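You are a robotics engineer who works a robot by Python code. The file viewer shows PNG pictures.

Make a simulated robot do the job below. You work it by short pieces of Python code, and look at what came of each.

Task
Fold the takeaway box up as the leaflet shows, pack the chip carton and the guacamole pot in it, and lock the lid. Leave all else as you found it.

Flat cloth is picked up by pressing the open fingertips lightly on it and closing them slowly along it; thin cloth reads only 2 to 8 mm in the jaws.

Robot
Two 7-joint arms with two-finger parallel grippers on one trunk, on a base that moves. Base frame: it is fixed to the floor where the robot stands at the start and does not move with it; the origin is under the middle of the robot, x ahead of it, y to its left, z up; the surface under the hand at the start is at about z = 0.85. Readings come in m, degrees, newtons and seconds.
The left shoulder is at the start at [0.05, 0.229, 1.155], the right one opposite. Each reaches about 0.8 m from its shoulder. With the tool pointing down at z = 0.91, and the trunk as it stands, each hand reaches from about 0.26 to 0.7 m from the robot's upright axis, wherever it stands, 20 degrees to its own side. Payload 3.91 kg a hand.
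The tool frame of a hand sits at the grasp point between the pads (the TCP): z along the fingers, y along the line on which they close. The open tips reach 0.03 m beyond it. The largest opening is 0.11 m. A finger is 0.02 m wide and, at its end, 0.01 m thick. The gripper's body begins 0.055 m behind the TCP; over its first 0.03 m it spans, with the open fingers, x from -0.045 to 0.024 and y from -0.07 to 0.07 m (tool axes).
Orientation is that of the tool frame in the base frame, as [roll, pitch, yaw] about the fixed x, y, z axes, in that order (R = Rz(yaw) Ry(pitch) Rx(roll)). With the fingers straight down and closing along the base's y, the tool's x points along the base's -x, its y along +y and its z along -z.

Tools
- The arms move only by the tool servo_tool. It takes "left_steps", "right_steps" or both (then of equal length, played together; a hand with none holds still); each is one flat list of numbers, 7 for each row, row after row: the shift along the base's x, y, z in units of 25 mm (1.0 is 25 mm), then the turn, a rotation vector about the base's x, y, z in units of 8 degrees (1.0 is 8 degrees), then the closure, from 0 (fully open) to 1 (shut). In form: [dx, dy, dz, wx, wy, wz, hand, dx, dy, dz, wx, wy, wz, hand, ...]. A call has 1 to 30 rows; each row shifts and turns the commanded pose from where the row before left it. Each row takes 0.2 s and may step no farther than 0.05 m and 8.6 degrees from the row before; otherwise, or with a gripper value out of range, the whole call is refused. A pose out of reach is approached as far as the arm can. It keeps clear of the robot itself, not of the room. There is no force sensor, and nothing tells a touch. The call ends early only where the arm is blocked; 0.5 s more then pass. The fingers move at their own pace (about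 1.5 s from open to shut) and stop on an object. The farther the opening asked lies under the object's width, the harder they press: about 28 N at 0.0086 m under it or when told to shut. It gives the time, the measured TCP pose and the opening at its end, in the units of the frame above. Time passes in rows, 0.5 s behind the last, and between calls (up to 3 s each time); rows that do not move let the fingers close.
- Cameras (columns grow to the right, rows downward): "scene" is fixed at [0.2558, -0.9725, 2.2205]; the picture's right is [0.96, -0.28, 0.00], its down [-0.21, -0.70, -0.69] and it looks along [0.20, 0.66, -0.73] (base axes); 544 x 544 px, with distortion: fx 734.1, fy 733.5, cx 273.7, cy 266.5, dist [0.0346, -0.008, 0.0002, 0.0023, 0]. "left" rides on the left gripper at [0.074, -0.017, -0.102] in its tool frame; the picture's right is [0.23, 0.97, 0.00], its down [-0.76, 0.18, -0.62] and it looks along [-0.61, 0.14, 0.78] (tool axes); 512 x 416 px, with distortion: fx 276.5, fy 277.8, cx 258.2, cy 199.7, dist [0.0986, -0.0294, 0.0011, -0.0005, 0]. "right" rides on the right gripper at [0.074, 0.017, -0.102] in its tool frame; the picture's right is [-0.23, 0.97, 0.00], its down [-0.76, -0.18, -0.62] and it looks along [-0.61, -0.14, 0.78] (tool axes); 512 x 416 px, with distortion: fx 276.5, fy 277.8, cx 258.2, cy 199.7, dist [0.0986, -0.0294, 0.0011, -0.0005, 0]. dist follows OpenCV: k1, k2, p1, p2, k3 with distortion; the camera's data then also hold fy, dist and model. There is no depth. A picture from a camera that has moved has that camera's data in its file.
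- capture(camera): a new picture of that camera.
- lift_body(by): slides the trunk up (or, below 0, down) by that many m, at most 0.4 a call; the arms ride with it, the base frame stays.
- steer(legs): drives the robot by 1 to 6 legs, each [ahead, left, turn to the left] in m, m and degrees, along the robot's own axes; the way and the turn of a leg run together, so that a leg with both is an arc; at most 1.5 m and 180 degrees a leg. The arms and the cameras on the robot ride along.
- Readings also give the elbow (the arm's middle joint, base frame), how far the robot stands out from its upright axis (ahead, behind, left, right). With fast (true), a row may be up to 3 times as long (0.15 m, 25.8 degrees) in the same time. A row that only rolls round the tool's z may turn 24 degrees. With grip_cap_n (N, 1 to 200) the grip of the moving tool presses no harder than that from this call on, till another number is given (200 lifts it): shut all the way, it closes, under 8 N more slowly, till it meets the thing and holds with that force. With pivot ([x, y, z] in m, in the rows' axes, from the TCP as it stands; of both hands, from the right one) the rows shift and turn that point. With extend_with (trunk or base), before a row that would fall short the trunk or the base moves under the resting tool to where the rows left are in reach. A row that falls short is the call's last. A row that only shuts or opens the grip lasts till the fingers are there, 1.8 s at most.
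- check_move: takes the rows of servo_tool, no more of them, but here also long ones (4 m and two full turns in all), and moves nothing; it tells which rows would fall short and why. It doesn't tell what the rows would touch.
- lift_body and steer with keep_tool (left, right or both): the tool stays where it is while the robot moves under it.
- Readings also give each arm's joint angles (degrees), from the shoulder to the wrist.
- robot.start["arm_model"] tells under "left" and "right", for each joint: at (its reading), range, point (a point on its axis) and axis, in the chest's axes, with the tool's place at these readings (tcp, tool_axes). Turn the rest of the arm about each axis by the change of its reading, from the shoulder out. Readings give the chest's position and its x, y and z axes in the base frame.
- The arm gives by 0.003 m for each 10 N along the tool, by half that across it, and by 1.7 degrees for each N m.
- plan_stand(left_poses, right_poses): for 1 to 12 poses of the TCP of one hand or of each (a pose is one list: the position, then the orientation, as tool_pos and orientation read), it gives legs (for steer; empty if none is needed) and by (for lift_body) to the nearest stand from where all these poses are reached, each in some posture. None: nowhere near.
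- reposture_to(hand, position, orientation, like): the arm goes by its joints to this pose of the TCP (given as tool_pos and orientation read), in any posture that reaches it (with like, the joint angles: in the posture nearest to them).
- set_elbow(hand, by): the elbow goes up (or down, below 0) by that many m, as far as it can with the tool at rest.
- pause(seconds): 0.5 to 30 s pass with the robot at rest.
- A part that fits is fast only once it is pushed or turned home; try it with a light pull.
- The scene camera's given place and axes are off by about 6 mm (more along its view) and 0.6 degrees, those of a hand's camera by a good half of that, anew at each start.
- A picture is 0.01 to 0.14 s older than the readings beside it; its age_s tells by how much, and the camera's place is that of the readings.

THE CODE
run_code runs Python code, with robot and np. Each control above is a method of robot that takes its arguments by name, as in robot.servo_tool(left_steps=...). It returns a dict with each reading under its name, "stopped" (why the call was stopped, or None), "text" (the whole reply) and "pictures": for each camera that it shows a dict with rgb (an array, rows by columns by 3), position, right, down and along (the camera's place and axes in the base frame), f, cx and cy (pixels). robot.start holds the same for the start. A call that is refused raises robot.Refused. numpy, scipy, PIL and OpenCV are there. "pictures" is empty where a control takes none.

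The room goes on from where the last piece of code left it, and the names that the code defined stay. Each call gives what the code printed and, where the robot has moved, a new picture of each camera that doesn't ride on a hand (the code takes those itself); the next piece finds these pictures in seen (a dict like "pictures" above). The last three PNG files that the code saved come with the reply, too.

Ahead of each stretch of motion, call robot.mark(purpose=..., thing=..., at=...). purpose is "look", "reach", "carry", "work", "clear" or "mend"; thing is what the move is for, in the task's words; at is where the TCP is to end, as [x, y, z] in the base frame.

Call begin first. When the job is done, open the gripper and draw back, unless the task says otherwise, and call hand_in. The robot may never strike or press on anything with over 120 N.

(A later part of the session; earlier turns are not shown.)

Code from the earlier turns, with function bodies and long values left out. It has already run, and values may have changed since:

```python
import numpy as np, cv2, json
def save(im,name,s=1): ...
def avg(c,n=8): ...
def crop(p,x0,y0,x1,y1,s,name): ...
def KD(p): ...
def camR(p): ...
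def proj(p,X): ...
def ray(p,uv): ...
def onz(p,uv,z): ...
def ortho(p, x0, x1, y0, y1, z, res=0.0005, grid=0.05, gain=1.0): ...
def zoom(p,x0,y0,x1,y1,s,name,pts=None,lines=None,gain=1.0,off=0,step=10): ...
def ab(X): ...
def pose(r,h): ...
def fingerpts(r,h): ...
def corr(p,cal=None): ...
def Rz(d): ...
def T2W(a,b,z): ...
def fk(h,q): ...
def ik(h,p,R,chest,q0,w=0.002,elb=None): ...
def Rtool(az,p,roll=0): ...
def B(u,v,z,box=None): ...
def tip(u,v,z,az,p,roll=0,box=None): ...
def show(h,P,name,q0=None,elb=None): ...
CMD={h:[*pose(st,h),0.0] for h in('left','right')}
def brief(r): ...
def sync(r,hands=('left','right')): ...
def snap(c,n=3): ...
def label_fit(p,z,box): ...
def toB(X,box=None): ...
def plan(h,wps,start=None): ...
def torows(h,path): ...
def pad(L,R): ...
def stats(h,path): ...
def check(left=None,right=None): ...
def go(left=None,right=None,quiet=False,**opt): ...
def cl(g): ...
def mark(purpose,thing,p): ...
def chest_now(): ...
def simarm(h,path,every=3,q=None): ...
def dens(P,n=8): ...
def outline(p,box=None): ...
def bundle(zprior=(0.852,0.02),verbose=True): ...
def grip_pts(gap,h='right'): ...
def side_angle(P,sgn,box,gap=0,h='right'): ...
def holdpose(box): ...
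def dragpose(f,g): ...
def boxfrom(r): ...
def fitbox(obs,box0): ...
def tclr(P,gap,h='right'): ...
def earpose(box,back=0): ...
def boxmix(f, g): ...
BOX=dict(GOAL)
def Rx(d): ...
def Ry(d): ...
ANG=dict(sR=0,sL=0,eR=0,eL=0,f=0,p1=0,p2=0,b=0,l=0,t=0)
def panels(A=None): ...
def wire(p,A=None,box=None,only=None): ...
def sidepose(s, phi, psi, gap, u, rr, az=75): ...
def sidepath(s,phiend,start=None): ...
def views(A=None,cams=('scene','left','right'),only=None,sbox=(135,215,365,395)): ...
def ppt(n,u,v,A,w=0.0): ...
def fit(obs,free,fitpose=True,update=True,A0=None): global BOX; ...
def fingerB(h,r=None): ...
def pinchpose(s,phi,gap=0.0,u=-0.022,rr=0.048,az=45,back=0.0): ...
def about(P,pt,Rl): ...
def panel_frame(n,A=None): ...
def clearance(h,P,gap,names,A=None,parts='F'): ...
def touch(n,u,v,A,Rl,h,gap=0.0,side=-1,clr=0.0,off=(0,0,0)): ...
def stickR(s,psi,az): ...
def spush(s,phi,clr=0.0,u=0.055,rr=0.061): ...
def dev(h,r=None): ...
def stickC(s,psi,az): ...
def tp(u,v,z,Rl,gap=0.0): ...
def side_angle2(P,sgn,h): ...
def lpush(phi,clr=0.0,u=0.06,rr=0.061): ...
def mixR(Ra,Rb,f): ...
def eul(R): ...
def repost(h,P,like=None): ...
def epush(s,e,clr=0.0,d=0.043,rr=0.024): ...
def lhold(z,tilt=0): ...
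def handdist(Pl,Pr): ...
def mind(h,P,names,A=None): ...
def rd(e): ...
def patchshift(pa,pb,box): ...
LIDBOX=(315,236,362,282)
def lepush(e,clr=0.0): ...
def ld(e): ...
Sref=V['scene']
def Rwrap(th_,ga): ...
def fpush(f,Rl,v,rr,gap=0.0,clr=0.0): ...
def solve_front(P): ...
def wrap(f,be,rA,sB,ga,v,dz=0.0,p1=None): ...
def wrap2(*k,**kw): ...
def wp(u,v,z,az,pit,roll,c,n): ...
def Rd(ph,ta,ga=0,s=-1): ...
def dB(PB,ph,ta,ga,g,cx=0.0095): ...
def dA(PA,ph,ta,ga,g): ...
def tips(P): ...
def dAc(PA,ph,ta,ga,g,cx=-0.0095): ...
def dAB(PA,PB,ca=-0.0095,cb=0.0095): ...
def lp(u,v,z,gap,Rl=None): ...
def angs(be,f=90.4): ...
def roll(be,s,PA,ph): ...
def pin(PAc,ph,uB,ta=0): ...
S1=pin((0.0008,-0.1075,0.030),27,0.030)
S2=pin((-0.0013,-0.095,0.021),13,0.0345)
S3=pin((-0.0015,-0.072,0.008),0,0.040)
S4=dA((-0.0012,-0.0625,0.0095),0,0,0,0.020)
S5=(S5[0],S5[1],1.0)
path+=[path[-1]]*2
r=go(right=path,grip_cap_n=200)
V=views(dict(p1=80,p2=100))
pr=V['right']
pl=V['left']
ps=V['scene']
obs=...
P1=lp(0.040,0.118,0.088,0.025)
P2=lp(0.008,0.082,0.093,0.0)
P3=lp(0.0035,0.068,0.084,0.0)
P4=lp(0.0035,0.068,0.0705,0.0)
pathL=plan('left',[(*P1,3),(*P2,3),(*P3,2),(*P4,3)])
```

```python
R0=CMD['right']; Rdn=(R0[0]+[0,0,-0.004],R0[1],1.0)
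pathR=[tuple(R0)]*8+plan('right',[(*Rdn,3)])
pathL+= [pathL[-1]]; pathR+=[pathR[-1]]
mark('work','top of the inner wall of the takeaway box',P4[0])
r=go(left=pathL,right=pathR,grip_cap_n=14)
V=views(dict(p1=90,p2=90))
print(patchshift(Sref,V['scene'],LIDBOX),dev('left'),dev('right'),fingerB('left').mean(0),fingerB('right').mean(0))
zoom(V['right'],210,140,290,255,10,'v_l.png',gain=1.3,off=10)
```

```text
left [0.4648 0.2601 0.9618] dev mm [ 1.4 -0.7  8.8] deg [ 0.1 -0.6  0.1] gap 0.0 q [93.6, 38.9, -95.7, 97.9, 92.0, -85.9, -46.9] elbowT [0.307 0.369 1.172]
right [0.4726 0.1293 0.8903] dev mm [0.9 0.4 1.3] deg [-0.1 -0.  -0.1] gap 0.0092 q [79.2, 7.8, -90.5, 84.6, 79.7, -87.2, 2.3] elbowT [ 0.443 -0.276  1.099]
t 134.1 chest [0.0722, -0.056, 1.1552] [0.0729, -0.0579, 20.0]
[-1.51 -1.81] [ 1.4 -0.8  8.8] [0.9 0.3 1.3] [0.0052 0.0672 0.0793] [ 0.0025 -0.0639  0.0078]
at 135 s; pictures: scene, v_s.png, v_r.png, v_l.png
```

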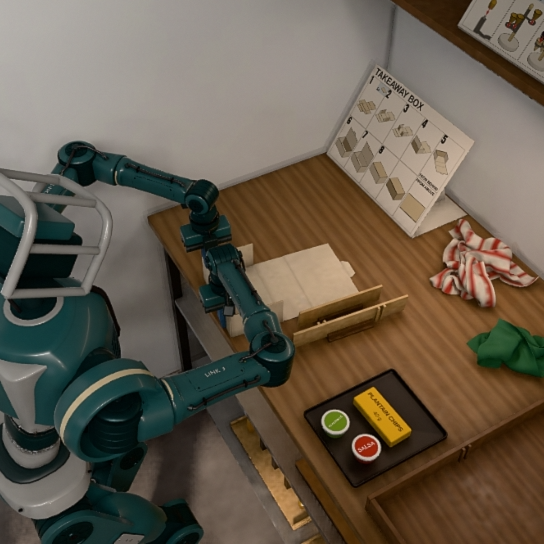

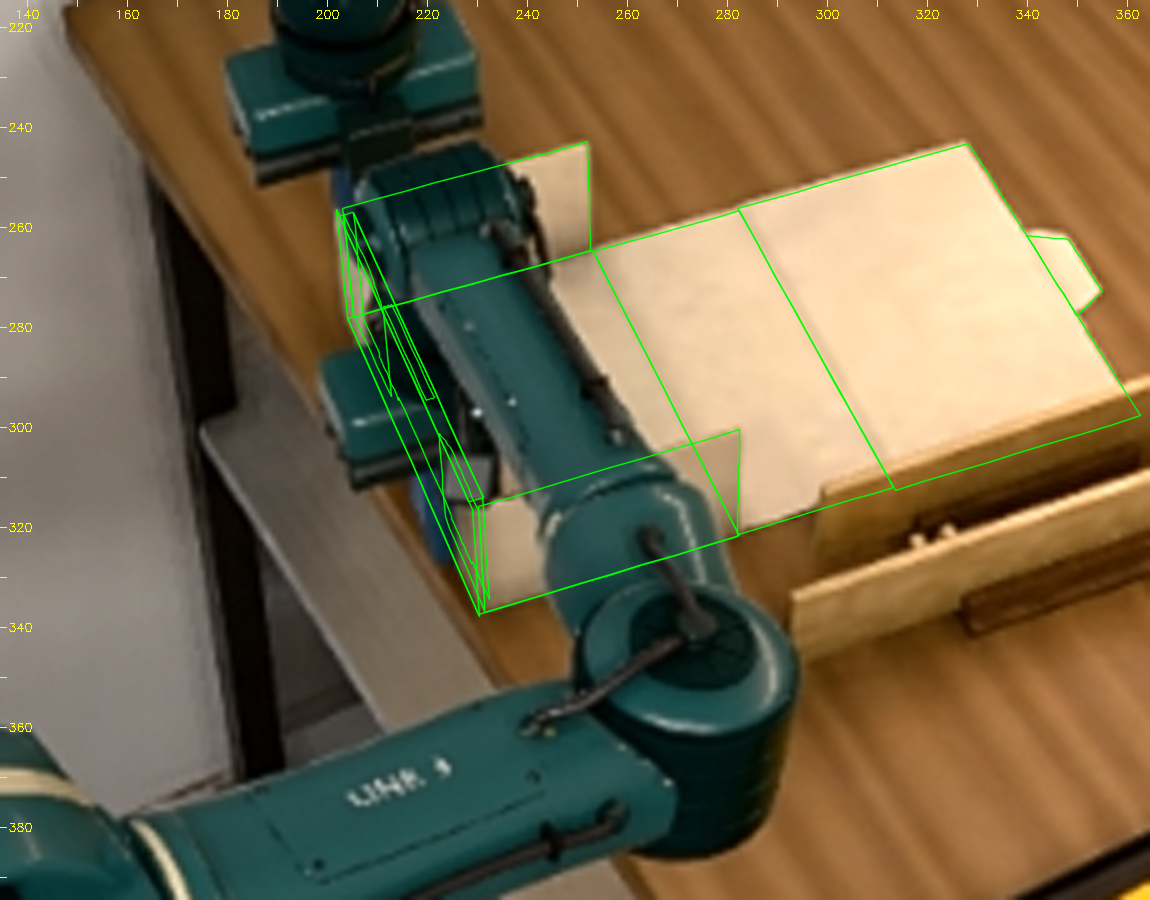

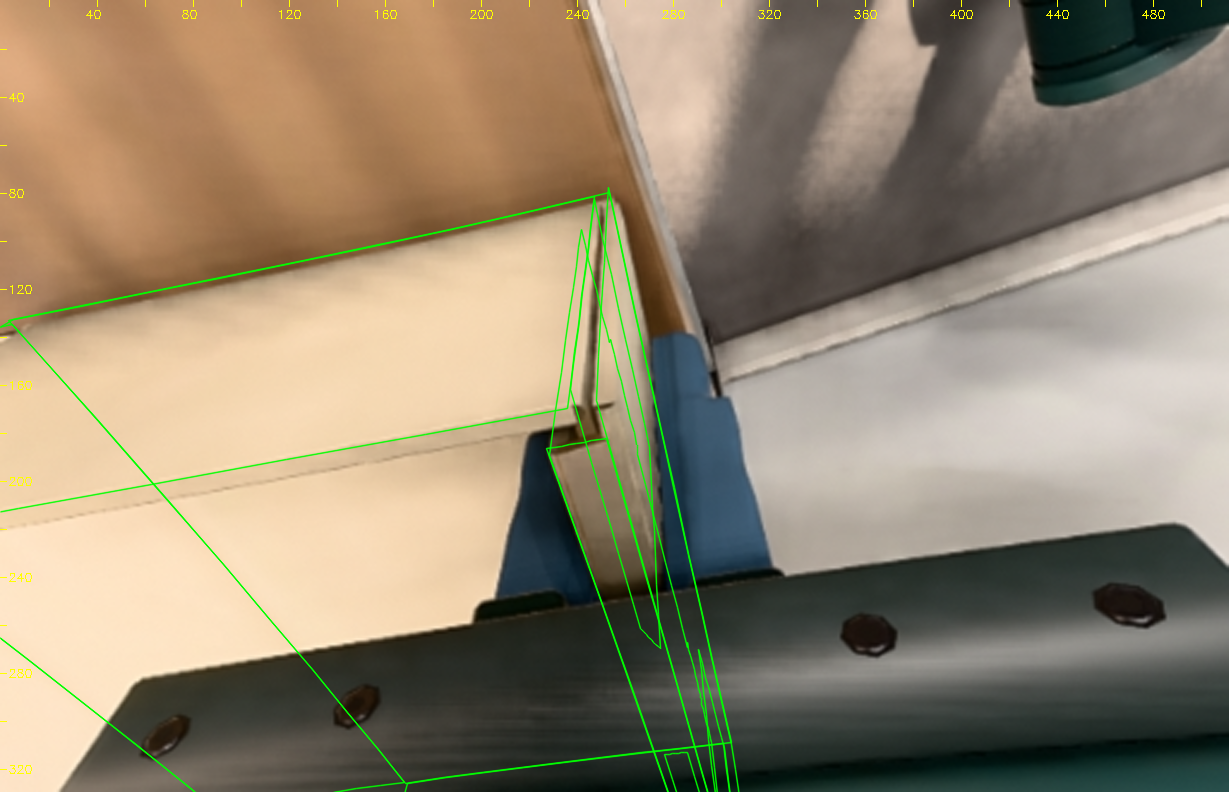

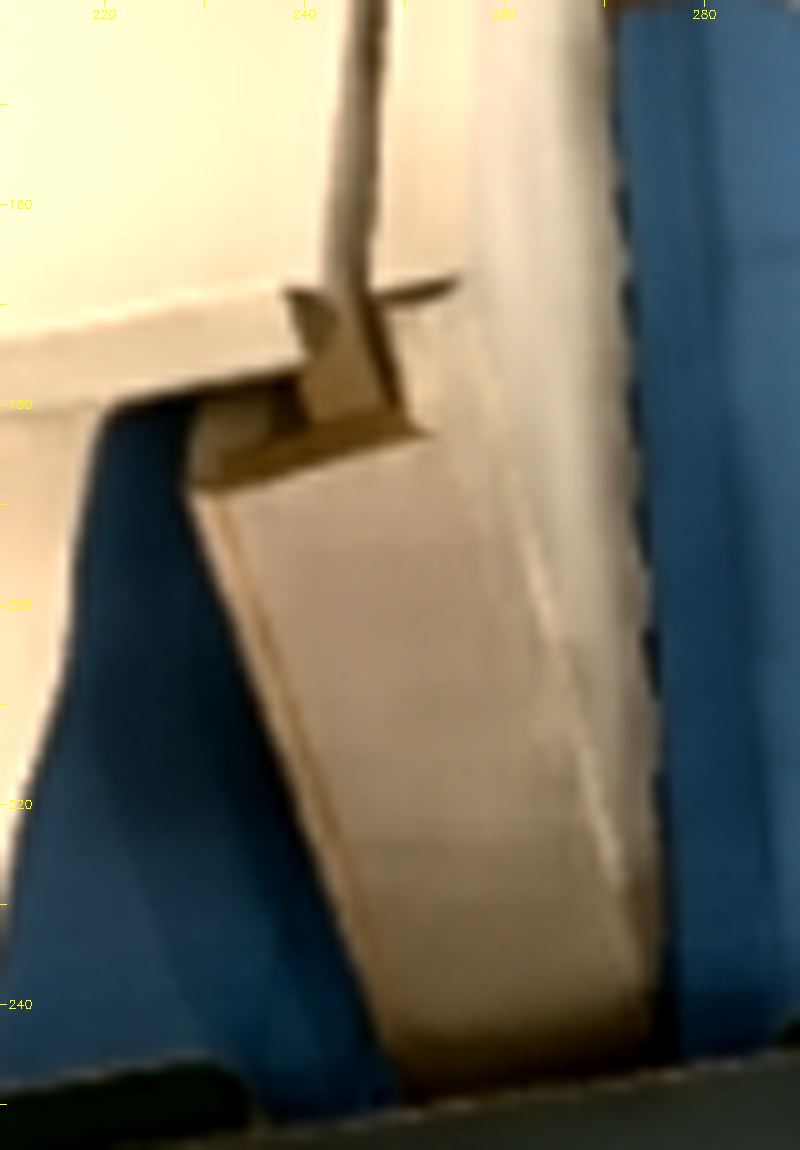

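```python
def edgefit(p,xs,y0f,half=3,sign=1):
    g=cv2.cvtColor(p['rgb'],cv2.COLOR_RGB2GRAY).astype(float); g=p['rgb'][...,2].astype(float); ys=[]
    for x in xs:
        y0=int(round(y0f(x))); col=g[y0-half:y0+half+2,x]; d=np.maximum(sign*np.diff(col),0); d=np.where(d>0.25*d.max(),d,0); ys.append((d*(np.arange(len(d))+y0-half+0.5)).sum()/d.sum())
    c=np.polyfit(xs,ys,1); return c,np.round(np.array(ys)-np.polyval(c,xs),2)
pr0=pr; pr1=snap('right',8)
for p,f in((pr0,lambda x:189.2-(x-234)*0.4),(pr1,lambda x:188.6-(x-231.5)*0.257)):
    c,e=edgefit(p,np.arange(235,250),f); print(np.degrees(np.arctan(-c[0])).round(1),np.polyval(c,[233,252]).round(2),e)
    for p1 in (65,70,80,85,90):
        A=dict(p1=p1,p2=180-p1,f=90); q=proj(corr(p),np.array([B(*ppt('p',u,-.098,A,-.0011)) for u in(-.078,-.085)])); d=q[1]-q[0]; print('  ',p1,round(np.degrees(np.arctan2(d[1],-d[0])),1),end='')
    print()
pl=V['left']; zoom(pl,0,0,512,330,2.4,'v_l.png',step=20,lines=wire(pl,dict(p1=90,p2=90)))
zoom(pl,215,110,315,250,8,'z1.png',gain=1.5)
```

```text
21.5 [189.43 181.96] [-0.05 -0.13  0.09  0.09  0.07  0.17 -0.1   0.09 -0.3  -0.07  0.17 -0.15  0.09  0.03  0.01]
   65 24.6   70 21.7   80 15.9   85 13.0   90 10.1
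16.7 [188.65 182.96] [ 0.01  0.22  0.03  0.    0.07 -0.3  -0.09  0.05 -0.09 -0.16 -0.03  0.13  0.02 -0.02  0.16]
   65 24.5   70 21.6   80 15.9   85 13.1   90 10.2
at 135 s; pictures: v_l.png, z1.png
```

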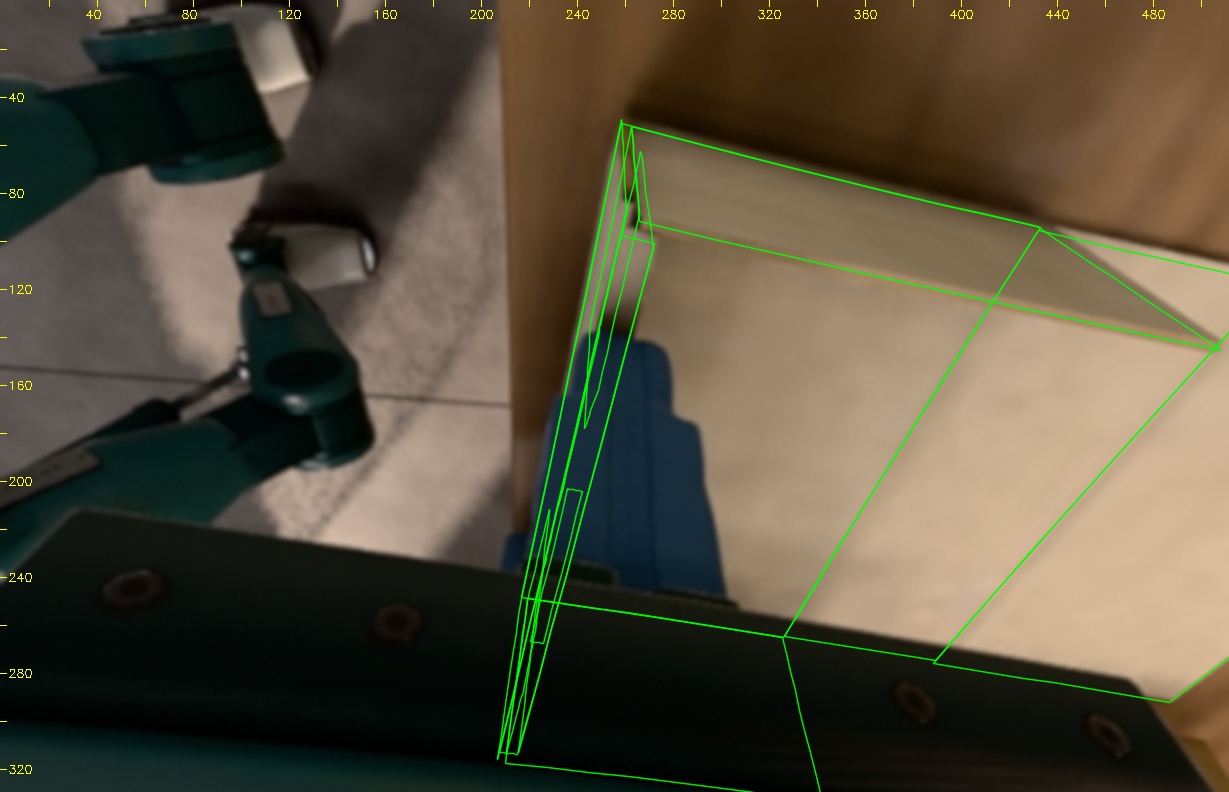

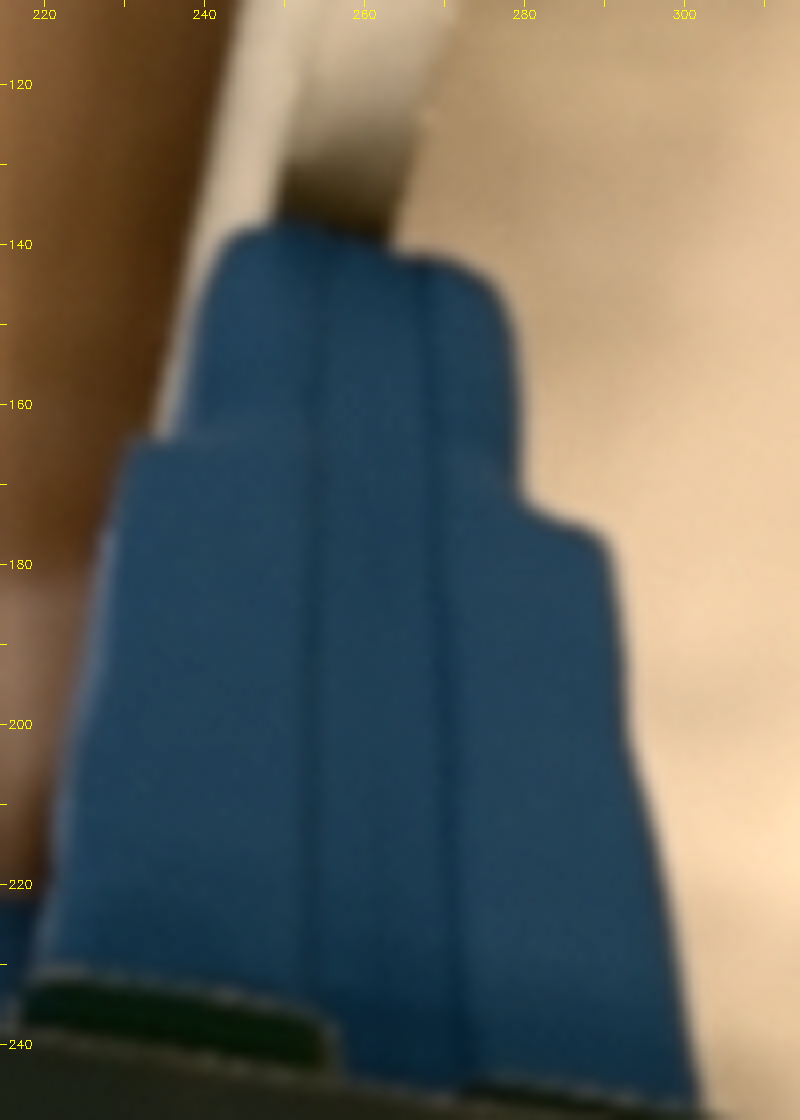

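```python
R0=tuple(CMD['right']); pt=toB(R0[0]).ravel()
Rt=about(R0,pt,Ry(4.0)); Rt=(Rt[0]+Rz(BOX['yaw'])@np.array([-0.001,0,-0.001]),Rt[1],1.0)
print(tips(Rt),(Rz(BOX['yaw']).T@Rt[1])[:,2].round(3))
P5=lp(0.0035,0.068,0.066,0.0)
pathR=plan('right',[(*Rt,3)]); pathL=plan('left',[(*P5,4)])
mark('work','inner wall of the takeaway box',Rt[0])
r=go(left=pathL,right=pathR,grip_cap_n=200)
pr2=snap('right',8); zoom(pr2,210,140,290,255,10,'z1.png',gain=1.3,off=10)
print(dev('left'),dev('right'),fingerB('left').mean(0),fingerB('right').mean(0))
for p1 in (70,80,85,90):
    A=dict(p1=p1,p2=180-p1,f=90); q=proj(corr(pr2),np.array([B(*ppt('p',u,-.098,A,-.0011)) for u in(-.078,-.085)])); d=q[1]-q[0]; print('  ',p1,round(np.degrees(np.arctan2(d[1],-d[0])),1),end='')
```

```text
[[-0.0015, -0.0641, 0.0056], [-0.0014, -0.0736, 0.0056], [-0.0016, -0.0546, 0.0056]] [-0.07   0.    -0.998]
left [0.4653 0.2607 0.9603] dev mm [ 1.9 -0.1 11.8] deg [ 0.1 -1.   0.2] gap 0.0 q [93.5, 39.1, -95.6, 98.1, 91.5, -85.5, -46.8] elbowT [0.308 0.373 1.166]
right [0.4734 0.1285 0.8906] dev mm [ 2.7 -0.4  2.6] deg [ 0.1 -2.8 -0.3] gap 0.0092 q [78.9, 7.8, -90.0, 83.8, 80.5, -87.4, 1.5] elbowT [ 0.442 -0.277  1.093]
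t 136.1 chest [0.0721, -0.0561, 1.155] [0.073, -0.0579, 20.0]
[ 1.9 -0.2 11.8] [ 2.7 -0.6  2.6] [0.006  0.0678 0.0778] [ 0.0027 -0.0647  0.0081]
   70 22.5   80 16.6   85 13.7   90 10.8
at 136 s; pictures: scene, z1.png
```

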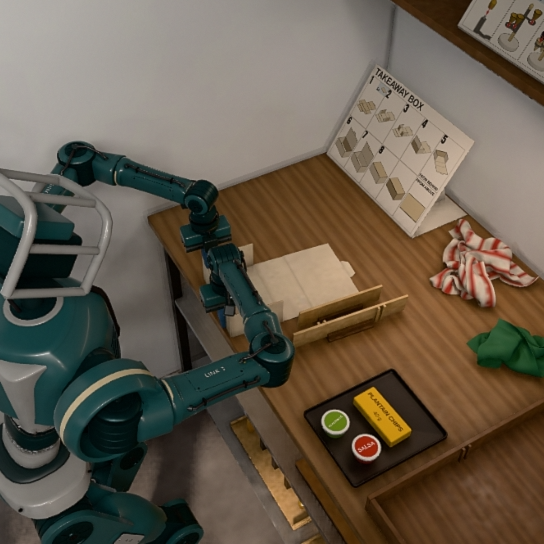

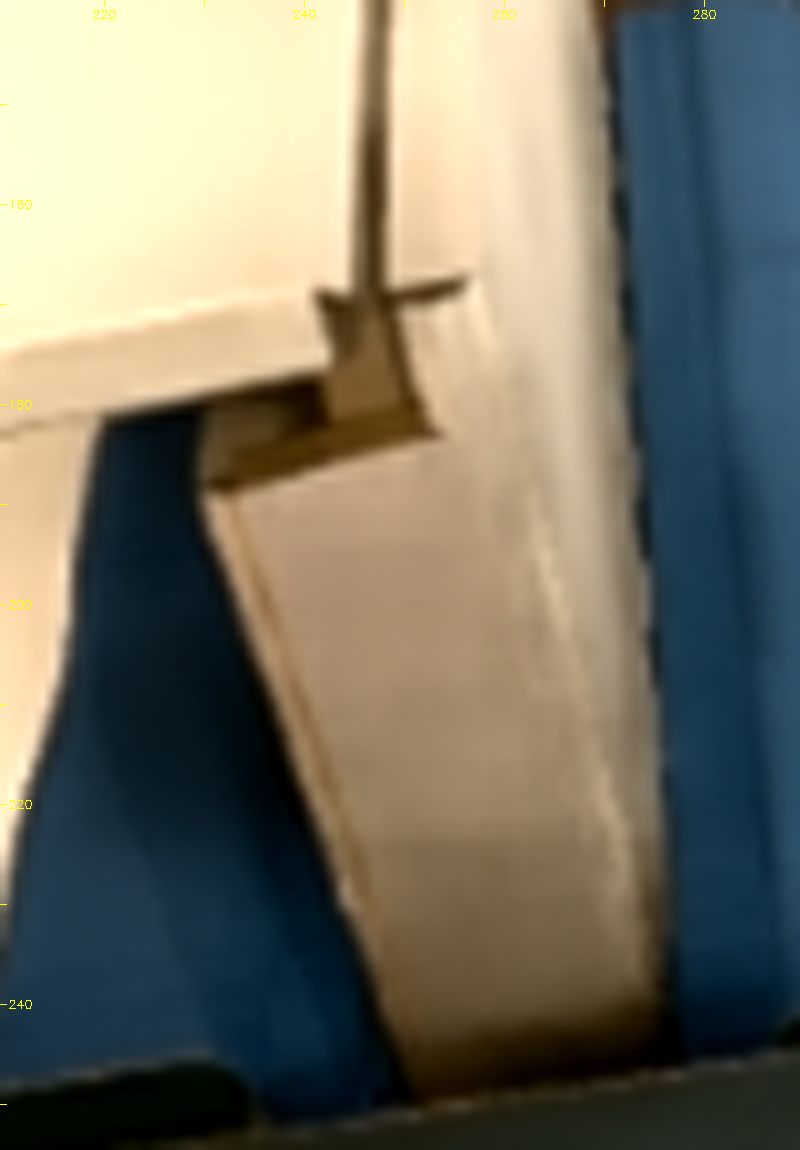

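```python
c,e=edgefit(pr2,np.arange(236,251),lambda x:188.3-(x-233)*0.27); print(np.degrees(np.arctan(-c[0])).round(1),np.polyval(c,[233,252]).round(2),e)
# side wall's top edge and front wall's top end as references
for p,y in((pr0,(165.3,170.2)),(pr1,(168.3,173.5)),(pr2,(168.7,175))):
    g=p['rgb'][...,2].astype(float)
    print(np.round(g[160:195,226]),'\n',np.round(g[160:195,245]))
pl2=snap('left',8); zoom(pl2,235,70,305,150,12,'z2.png',gain=1.5); zoom(pl,235,70,305,150,12,'z3.png',gain=1.5)
```

```text
16.2 [188.76 183.25] [ 0.11 -0.01 -0.1   0.1   0.12 -0.2  -0.03  0.06 -0.06 -0.12  0.01  0.15 -0.2  -0.01  0.19]
[170. 169. 167. 167. 166. 166. 173. 161. 146. 146. 148. 147. 147. 148. 144. 111. 118. 125. 128.  58.  12.  18.  26.  29.  32.  33.  35.  37.  37.
  38.  40.  40.  42.  44.  42.] 
 [ 73.  69.  64.  60.  53.  45.  38.  38.  40.  46.  51.  55.  56.  57.  59.  57.  57.  54.  52.  50.  41.  27.  25.  26.  36.  77. 103. 102. 101.
 102. 100.  98.  97.  97.  94.]
[165. 163. 163. 162. 161. 160. 158. 157. 156. 159. 158. 136. 129. 130. 130. 132. 132. 136. 121.  44.   4.  13.  19.  22.  23.  25.  24.  26.  27.
  29.  31.  33.  33.  34.  35.] 
 [ 58.  55.  54.  52.  50.  46.  41.  37.  36.  39.  41.  45.  49.  50.  50.  50.  48.  48.  45.  45.  41.  24.  17.  18.  24.  62. 104. 106. 104.
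 106. 105. 103. 101. 102.  99.]
[169. 168. 166. 165. 164. 162. 161. 160. 160. 159. 162. 172. 139. 129. 131. 132. 133. 135. 141. 132.  62.  17.  20.  25.  26.  27.  28.  29.  30.
  31.  32.  33.  34.  35.  35.] 
 [102.  98.  92.  93.  91.  87.  82.  79.  75.  51.  30.  26.  30.  31.  31.  39.  46.  44.  43.  43.  42.  28.  18.  20.  21.  50. 106. 113. 110.
 111. 109. 106. 105. 104. 102.]
at 136 s; pictures: z2.png, z3.png
```

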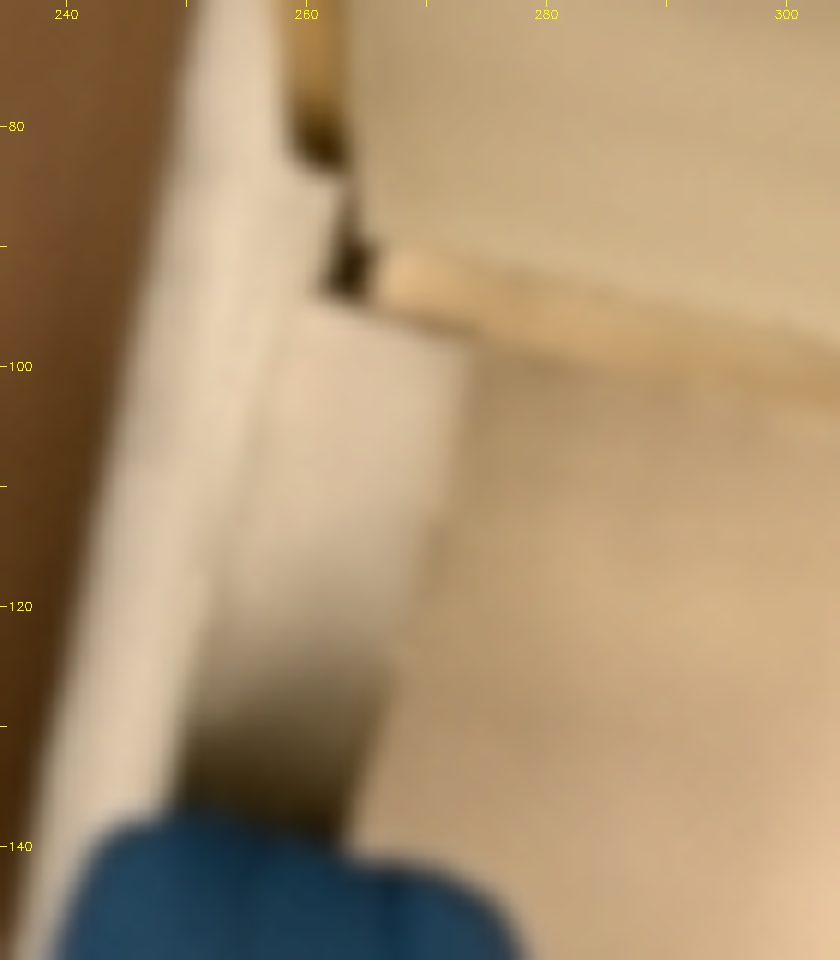

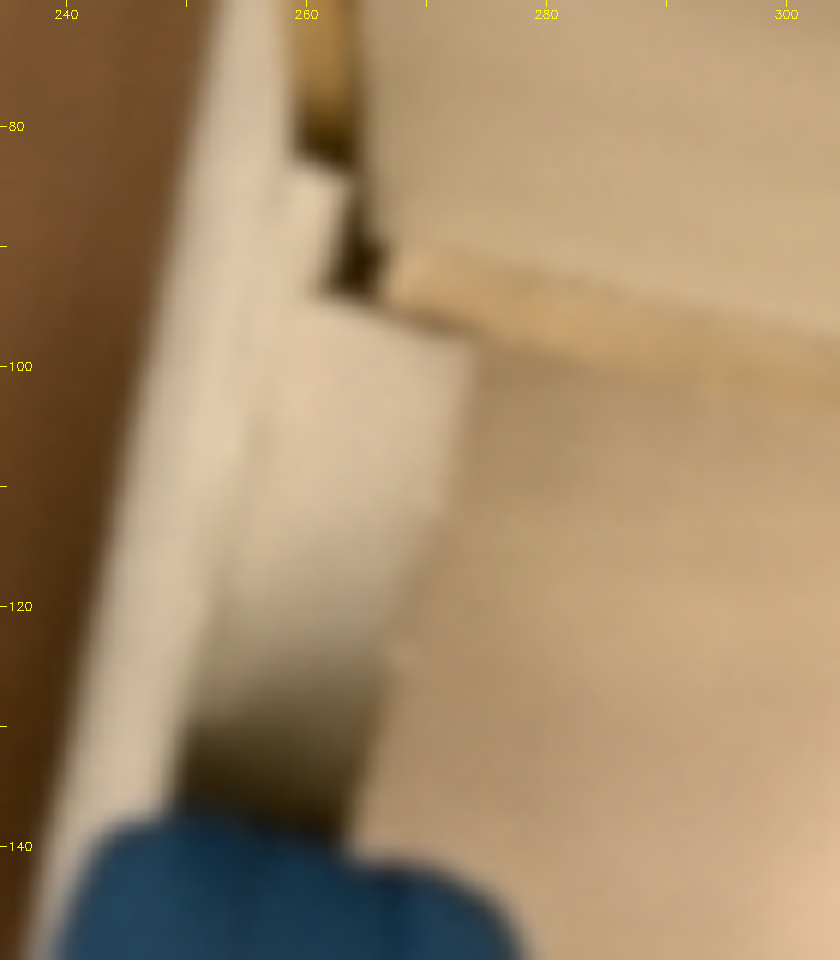

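```python
Ro=dA((-0.0052,-0.064,0.009),0,0,0,0.017)
pathR=plan('right',[(*Ro,3)])
mark('work','inner wall of the takeaway box',Ro[0])
r=go(right=pathR)
pr3=snap('right',8); zoom(pr3,210,140,290,255,10,'z1.png',gain=1.3,off=10)
print(dev('left'),dev('right'),fingerB('left').mean(0),fingerB('right').mean(0))
for p1 in (70,80,85,90):
    A=dict(p1=p1,p2=180-p1,f=90); q=proj(corr(pr3),np.array([B(*ppt('p',u,-.098,A,-.0011)) for u in(-.078,-.085)])); d=q[1]-q[0]; print('  ',p1,round(np.degrees(np.arctan2(d[1],-d[0])),1),end='')
zoom(pr3,0,0,512,330,2.4,'v_r.png',step=20)
```

```text
left [0.4655 0.2607 0.9599] dev mm [ 2.1 -0.1 11.4] deg [ 0.2 -1.   0.2] gap 0.0 q [93.5, 39.0, -95.7, 98.1, 91.5, -85.6, -46.7] elbowT [0.31  0.375 1.17 ]
right [0.4738 0.1283 0.8898] dev mm [ 0.4 -0.9 -1.7] deg [-0.4 -0.  -0. ] gap 0.0169 q [79.2, 7.5, -90.3, 84.2, 79.7, -87.6, 2.5] elbowT [ 0.441 -0.275  1.099]
t 137.3 chest [0.0723, -0.0562, 1.1549] [0.0729, -0.058, 20.0]
[ 2.1 -0.3 11.4] [ 0.4 -0.9 -1.7] [0.0062 0.0678 0.0774] [ 0.0037 -0.0651  0.0073]
   70 21.7   80 16.1   85 13.4   90 10.6
at 137 s; pictures: scene, z1.png, v_r.png
```

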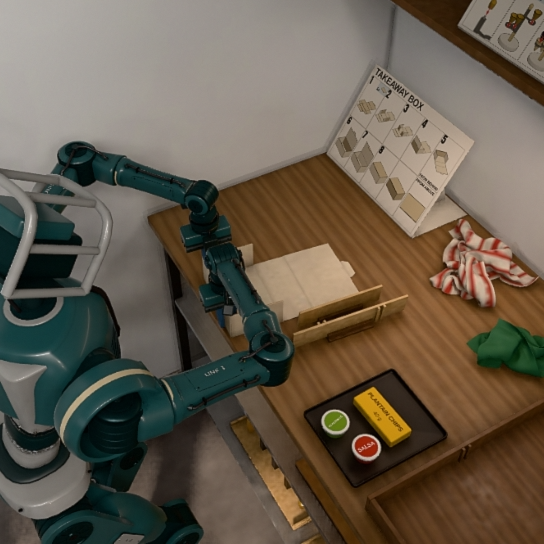

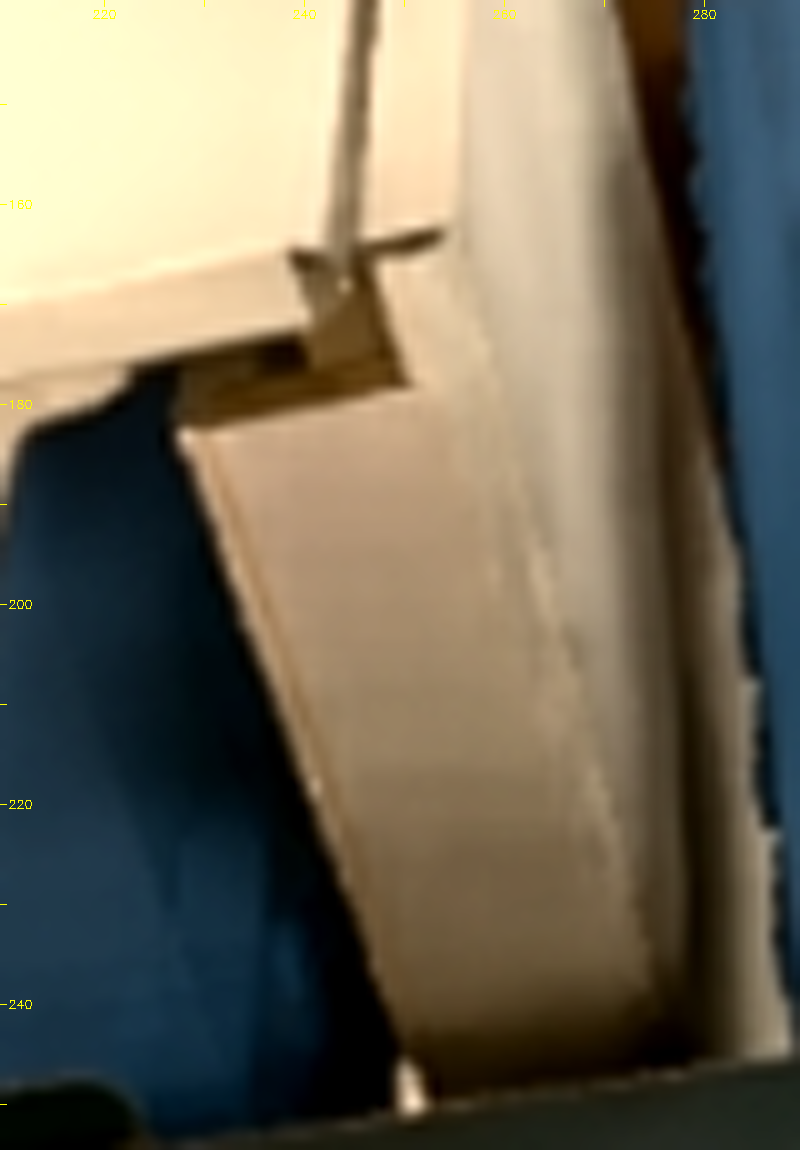

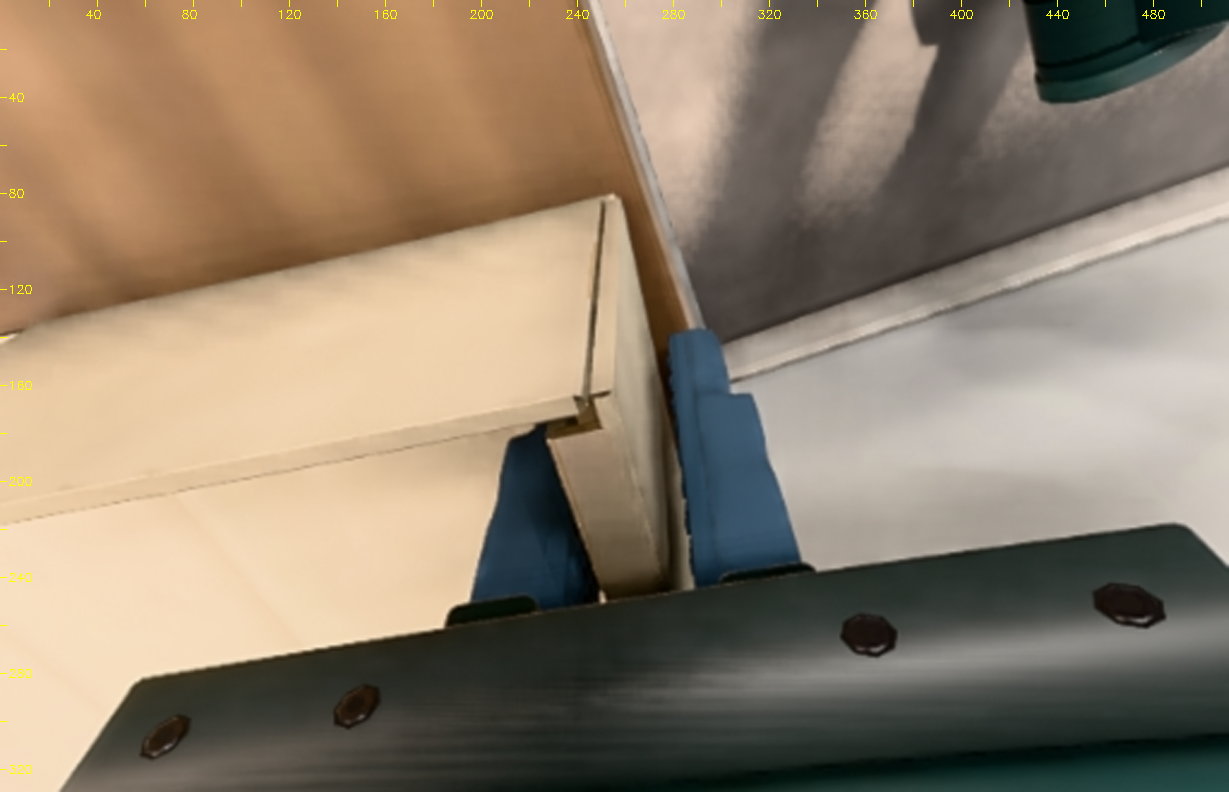

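```python
c,e=edgefit(pr3,np.arange(232,248),lambda x:182.5-(x-229)*0.21); print('pressed',np.degrees(np.arctan(-c[0])).round(1),np.polyval(c,[230,250]).round(2))
ANG.update(p1=90,p2=90,f=90,sL=90,sR=90,eL=90,eR=90)
Q1=lp(0.004,0.067,0.088,0.012); Q2=lp(0.004,0.065,0.086,0.030); Q3=lp(0.004,0.062,0.036,0.030)
pathL=plan('left',[(*Q1,3),(*Q2,2),(*Q3,4)]); print(stats('left',pathL),min(handdist(P,CMD['right']) for P in pathL)); simarm('left',pathL,every=4)
mark('reach','front wall of the takeaway box',Q3[0])
r=go(left=pathL)
V=views()
pr4=V['right']; zoom(pr4,210,140,290,255,10,'v_s.png',gain=1.3,off=10)
```

```text
pressed 11.7 [182.46 178.31]
(9, np.float64(0.0164), np.float64(0.0)) 0.031360480189062415
3 [ 94.  39. -95.  98.  93. -87. -47.] err 0.000 0.0 elb [0.309 0.37  1.173] wr [0.511 0.147 1.16 ]
7 [ 90.  38. -97.  97.  90. -83. -46.] err 0.000 0.0 elb [0.313 0.368 1.155] wr [0.51  0.144 1.118]
8 [ 90.  38. -98.  97.  89. -82. -46.] err 0.000 0.0 elb [0.313 0.367 1.151] wr [0.51  0.143 1.108]
left [0.4639 0.2565 0.9179] dev mm [-0.4  1.6 -0.6] deg [-0.   0.1  0.1] gap 0.0303 q [89.6, 37.9, -98.2, 97.4, 88.5, -81.7, -46.0] elbowT [0.313 0.368 1.154]
right [0.4741 0.1284 0.8894] dev mm [ 0.7 -0.8 -2.1] deg [-0.4  0.1 -0. ] gap 0.0169 q [79.2, 7.6, -90.3, 84.4, 79.6, -87.5, 2.6] elbowT [ 0.441 -0.276  1.098]
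t 139.5 chest [0.0729, -0.0542, 1.1576] [0.0729, -0.058, 20.0]
at 140 s; pictures: scene, v_l.png, v_r.png, v_s.png
```

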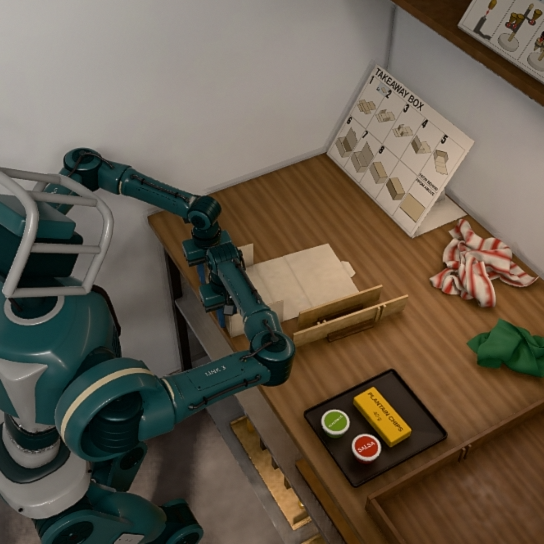

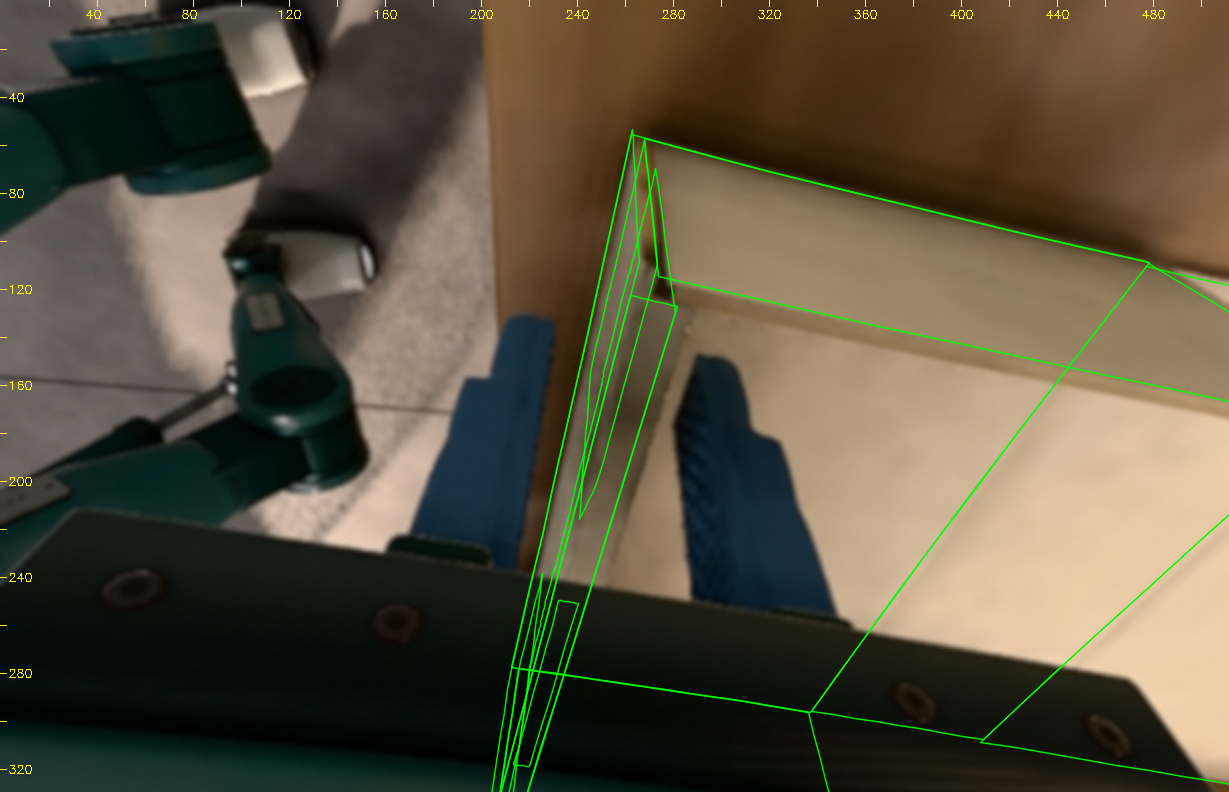

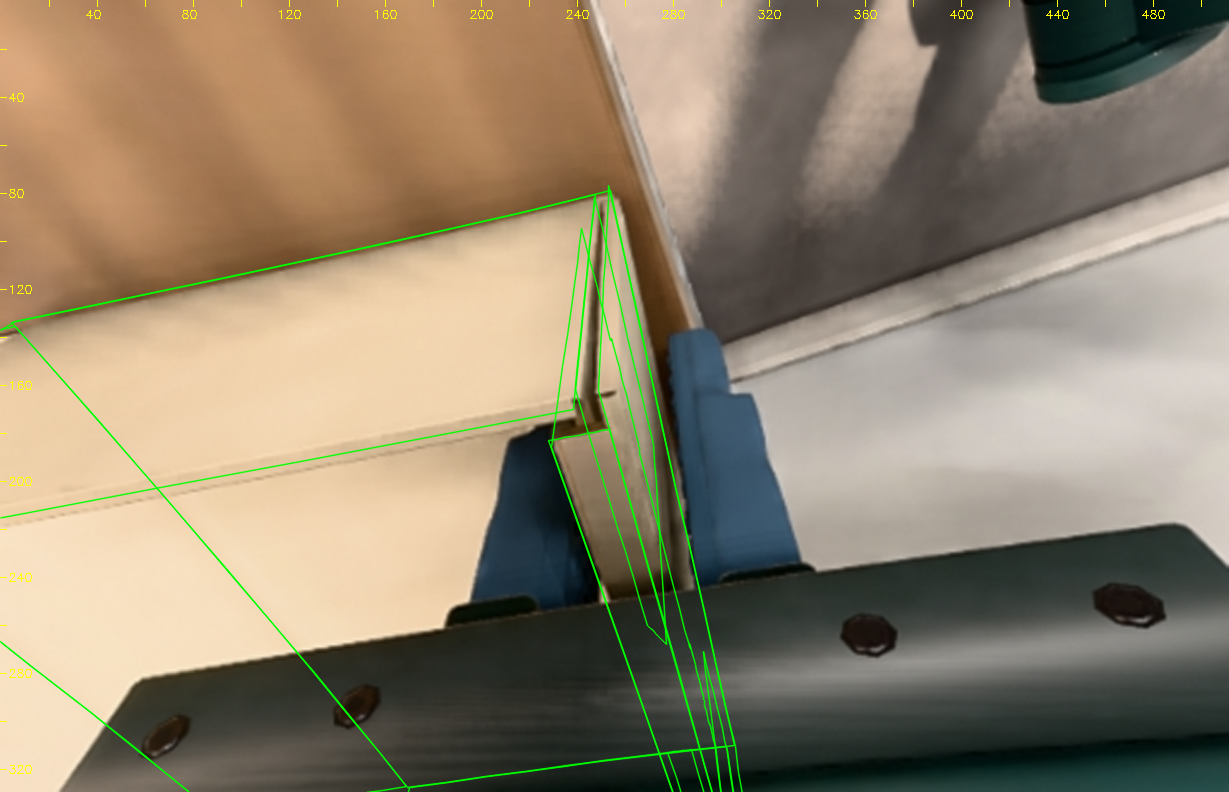

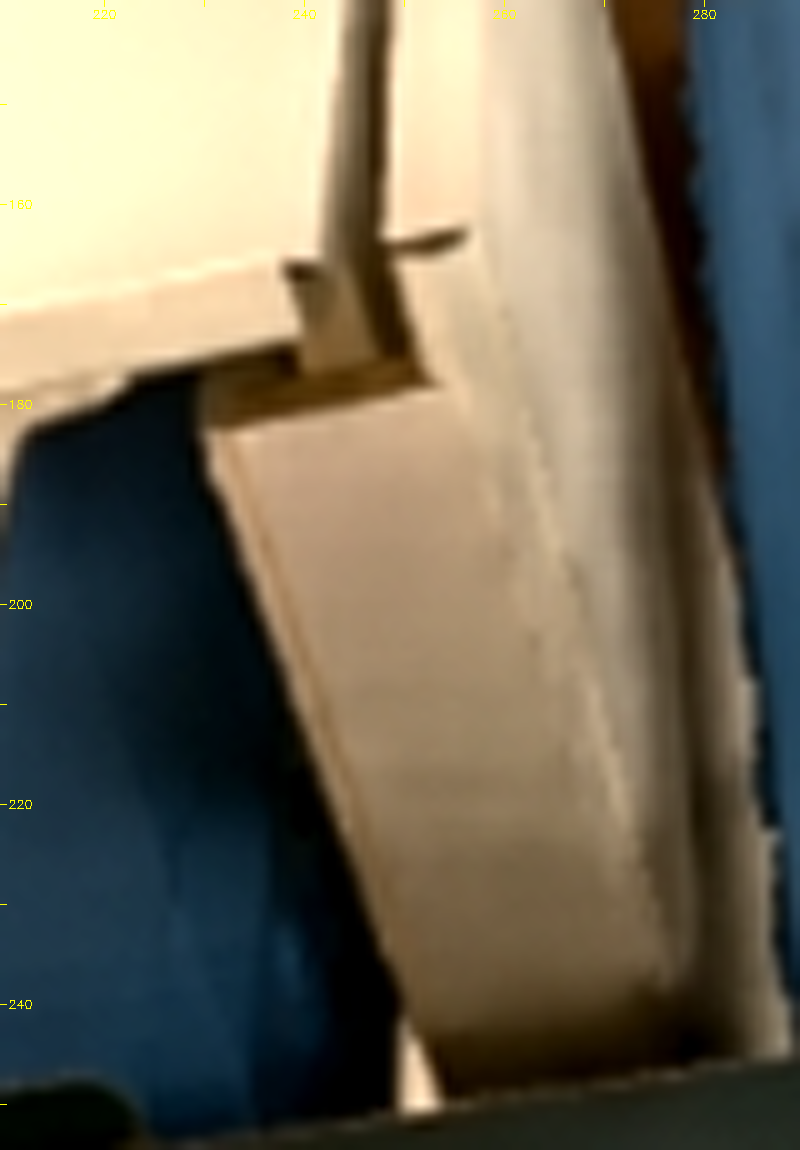

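```python
c,e=edgefit(pr4,np.arange(234,250),lambda x:182.5-(x-231)*0.21); print('free',np.degrees(np.arctan(-c[0])).round(1))
pl=V['left']; pr=V['right']; ps=V['scene']
zoom(ps,275,270,420,360,8,'z1.png',gain=1.3)
zoom(pl,230,40,330,150,9,'z2.png',gain=1.7)
print({k:(v if k!='joints' else [(j['range']) for j in v]) for k,v in robot.start['arm_model']['right'].items()} if isinstance(robot.start['arm_model']['right'],dict) else robot.start['arm_model']['right'])
```

```text
free 11.5
{'at': [64.77, 38.29, -49.1, 89.49, 68.45, -112.94, 39.66], 'range': [[-66.0, 170.0], [-23.0, 147.0], [-147.0, 147.0], [2.0, 144.0], [-164.0, 164.0], [-115.0, 115.0], [-172.0, 172.0]], 'point': [[0.05, -0.1646, 0.0], [0.05, -0.229, 0.0], [0.116, -0.2866, -0.0311], [0.2842, -0.4092, -0.0959], [0.3663, -0.3653, -0.0652], [0.511, -0.2454, 0.0143], [0.511, -0.2454, -0.0407]], 'axis': [[0.0, -1.0, 0.0], [-0.4263, 0.0, -0.9046], [0.7101, -0.6196, -0.3346], [-0.0448, -0.514, 0.8566], [0.709, 0.5877, 0.3897], [0.6381, -0.7699, 0.0002], [0.0001, -0.0001, -1.0]], 'slides': [False, False, False, False, False, False, False], 'tcp': [0.511, -0.2454, -0.1757], 'tool_axes': [[-1.0, 0.0002, -0.0001], [0.0002, 1.0, -0.0001], [0.0001, -0.0001, -1.0]]}
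at 140 s; pictures: z1.png, z2.png
```

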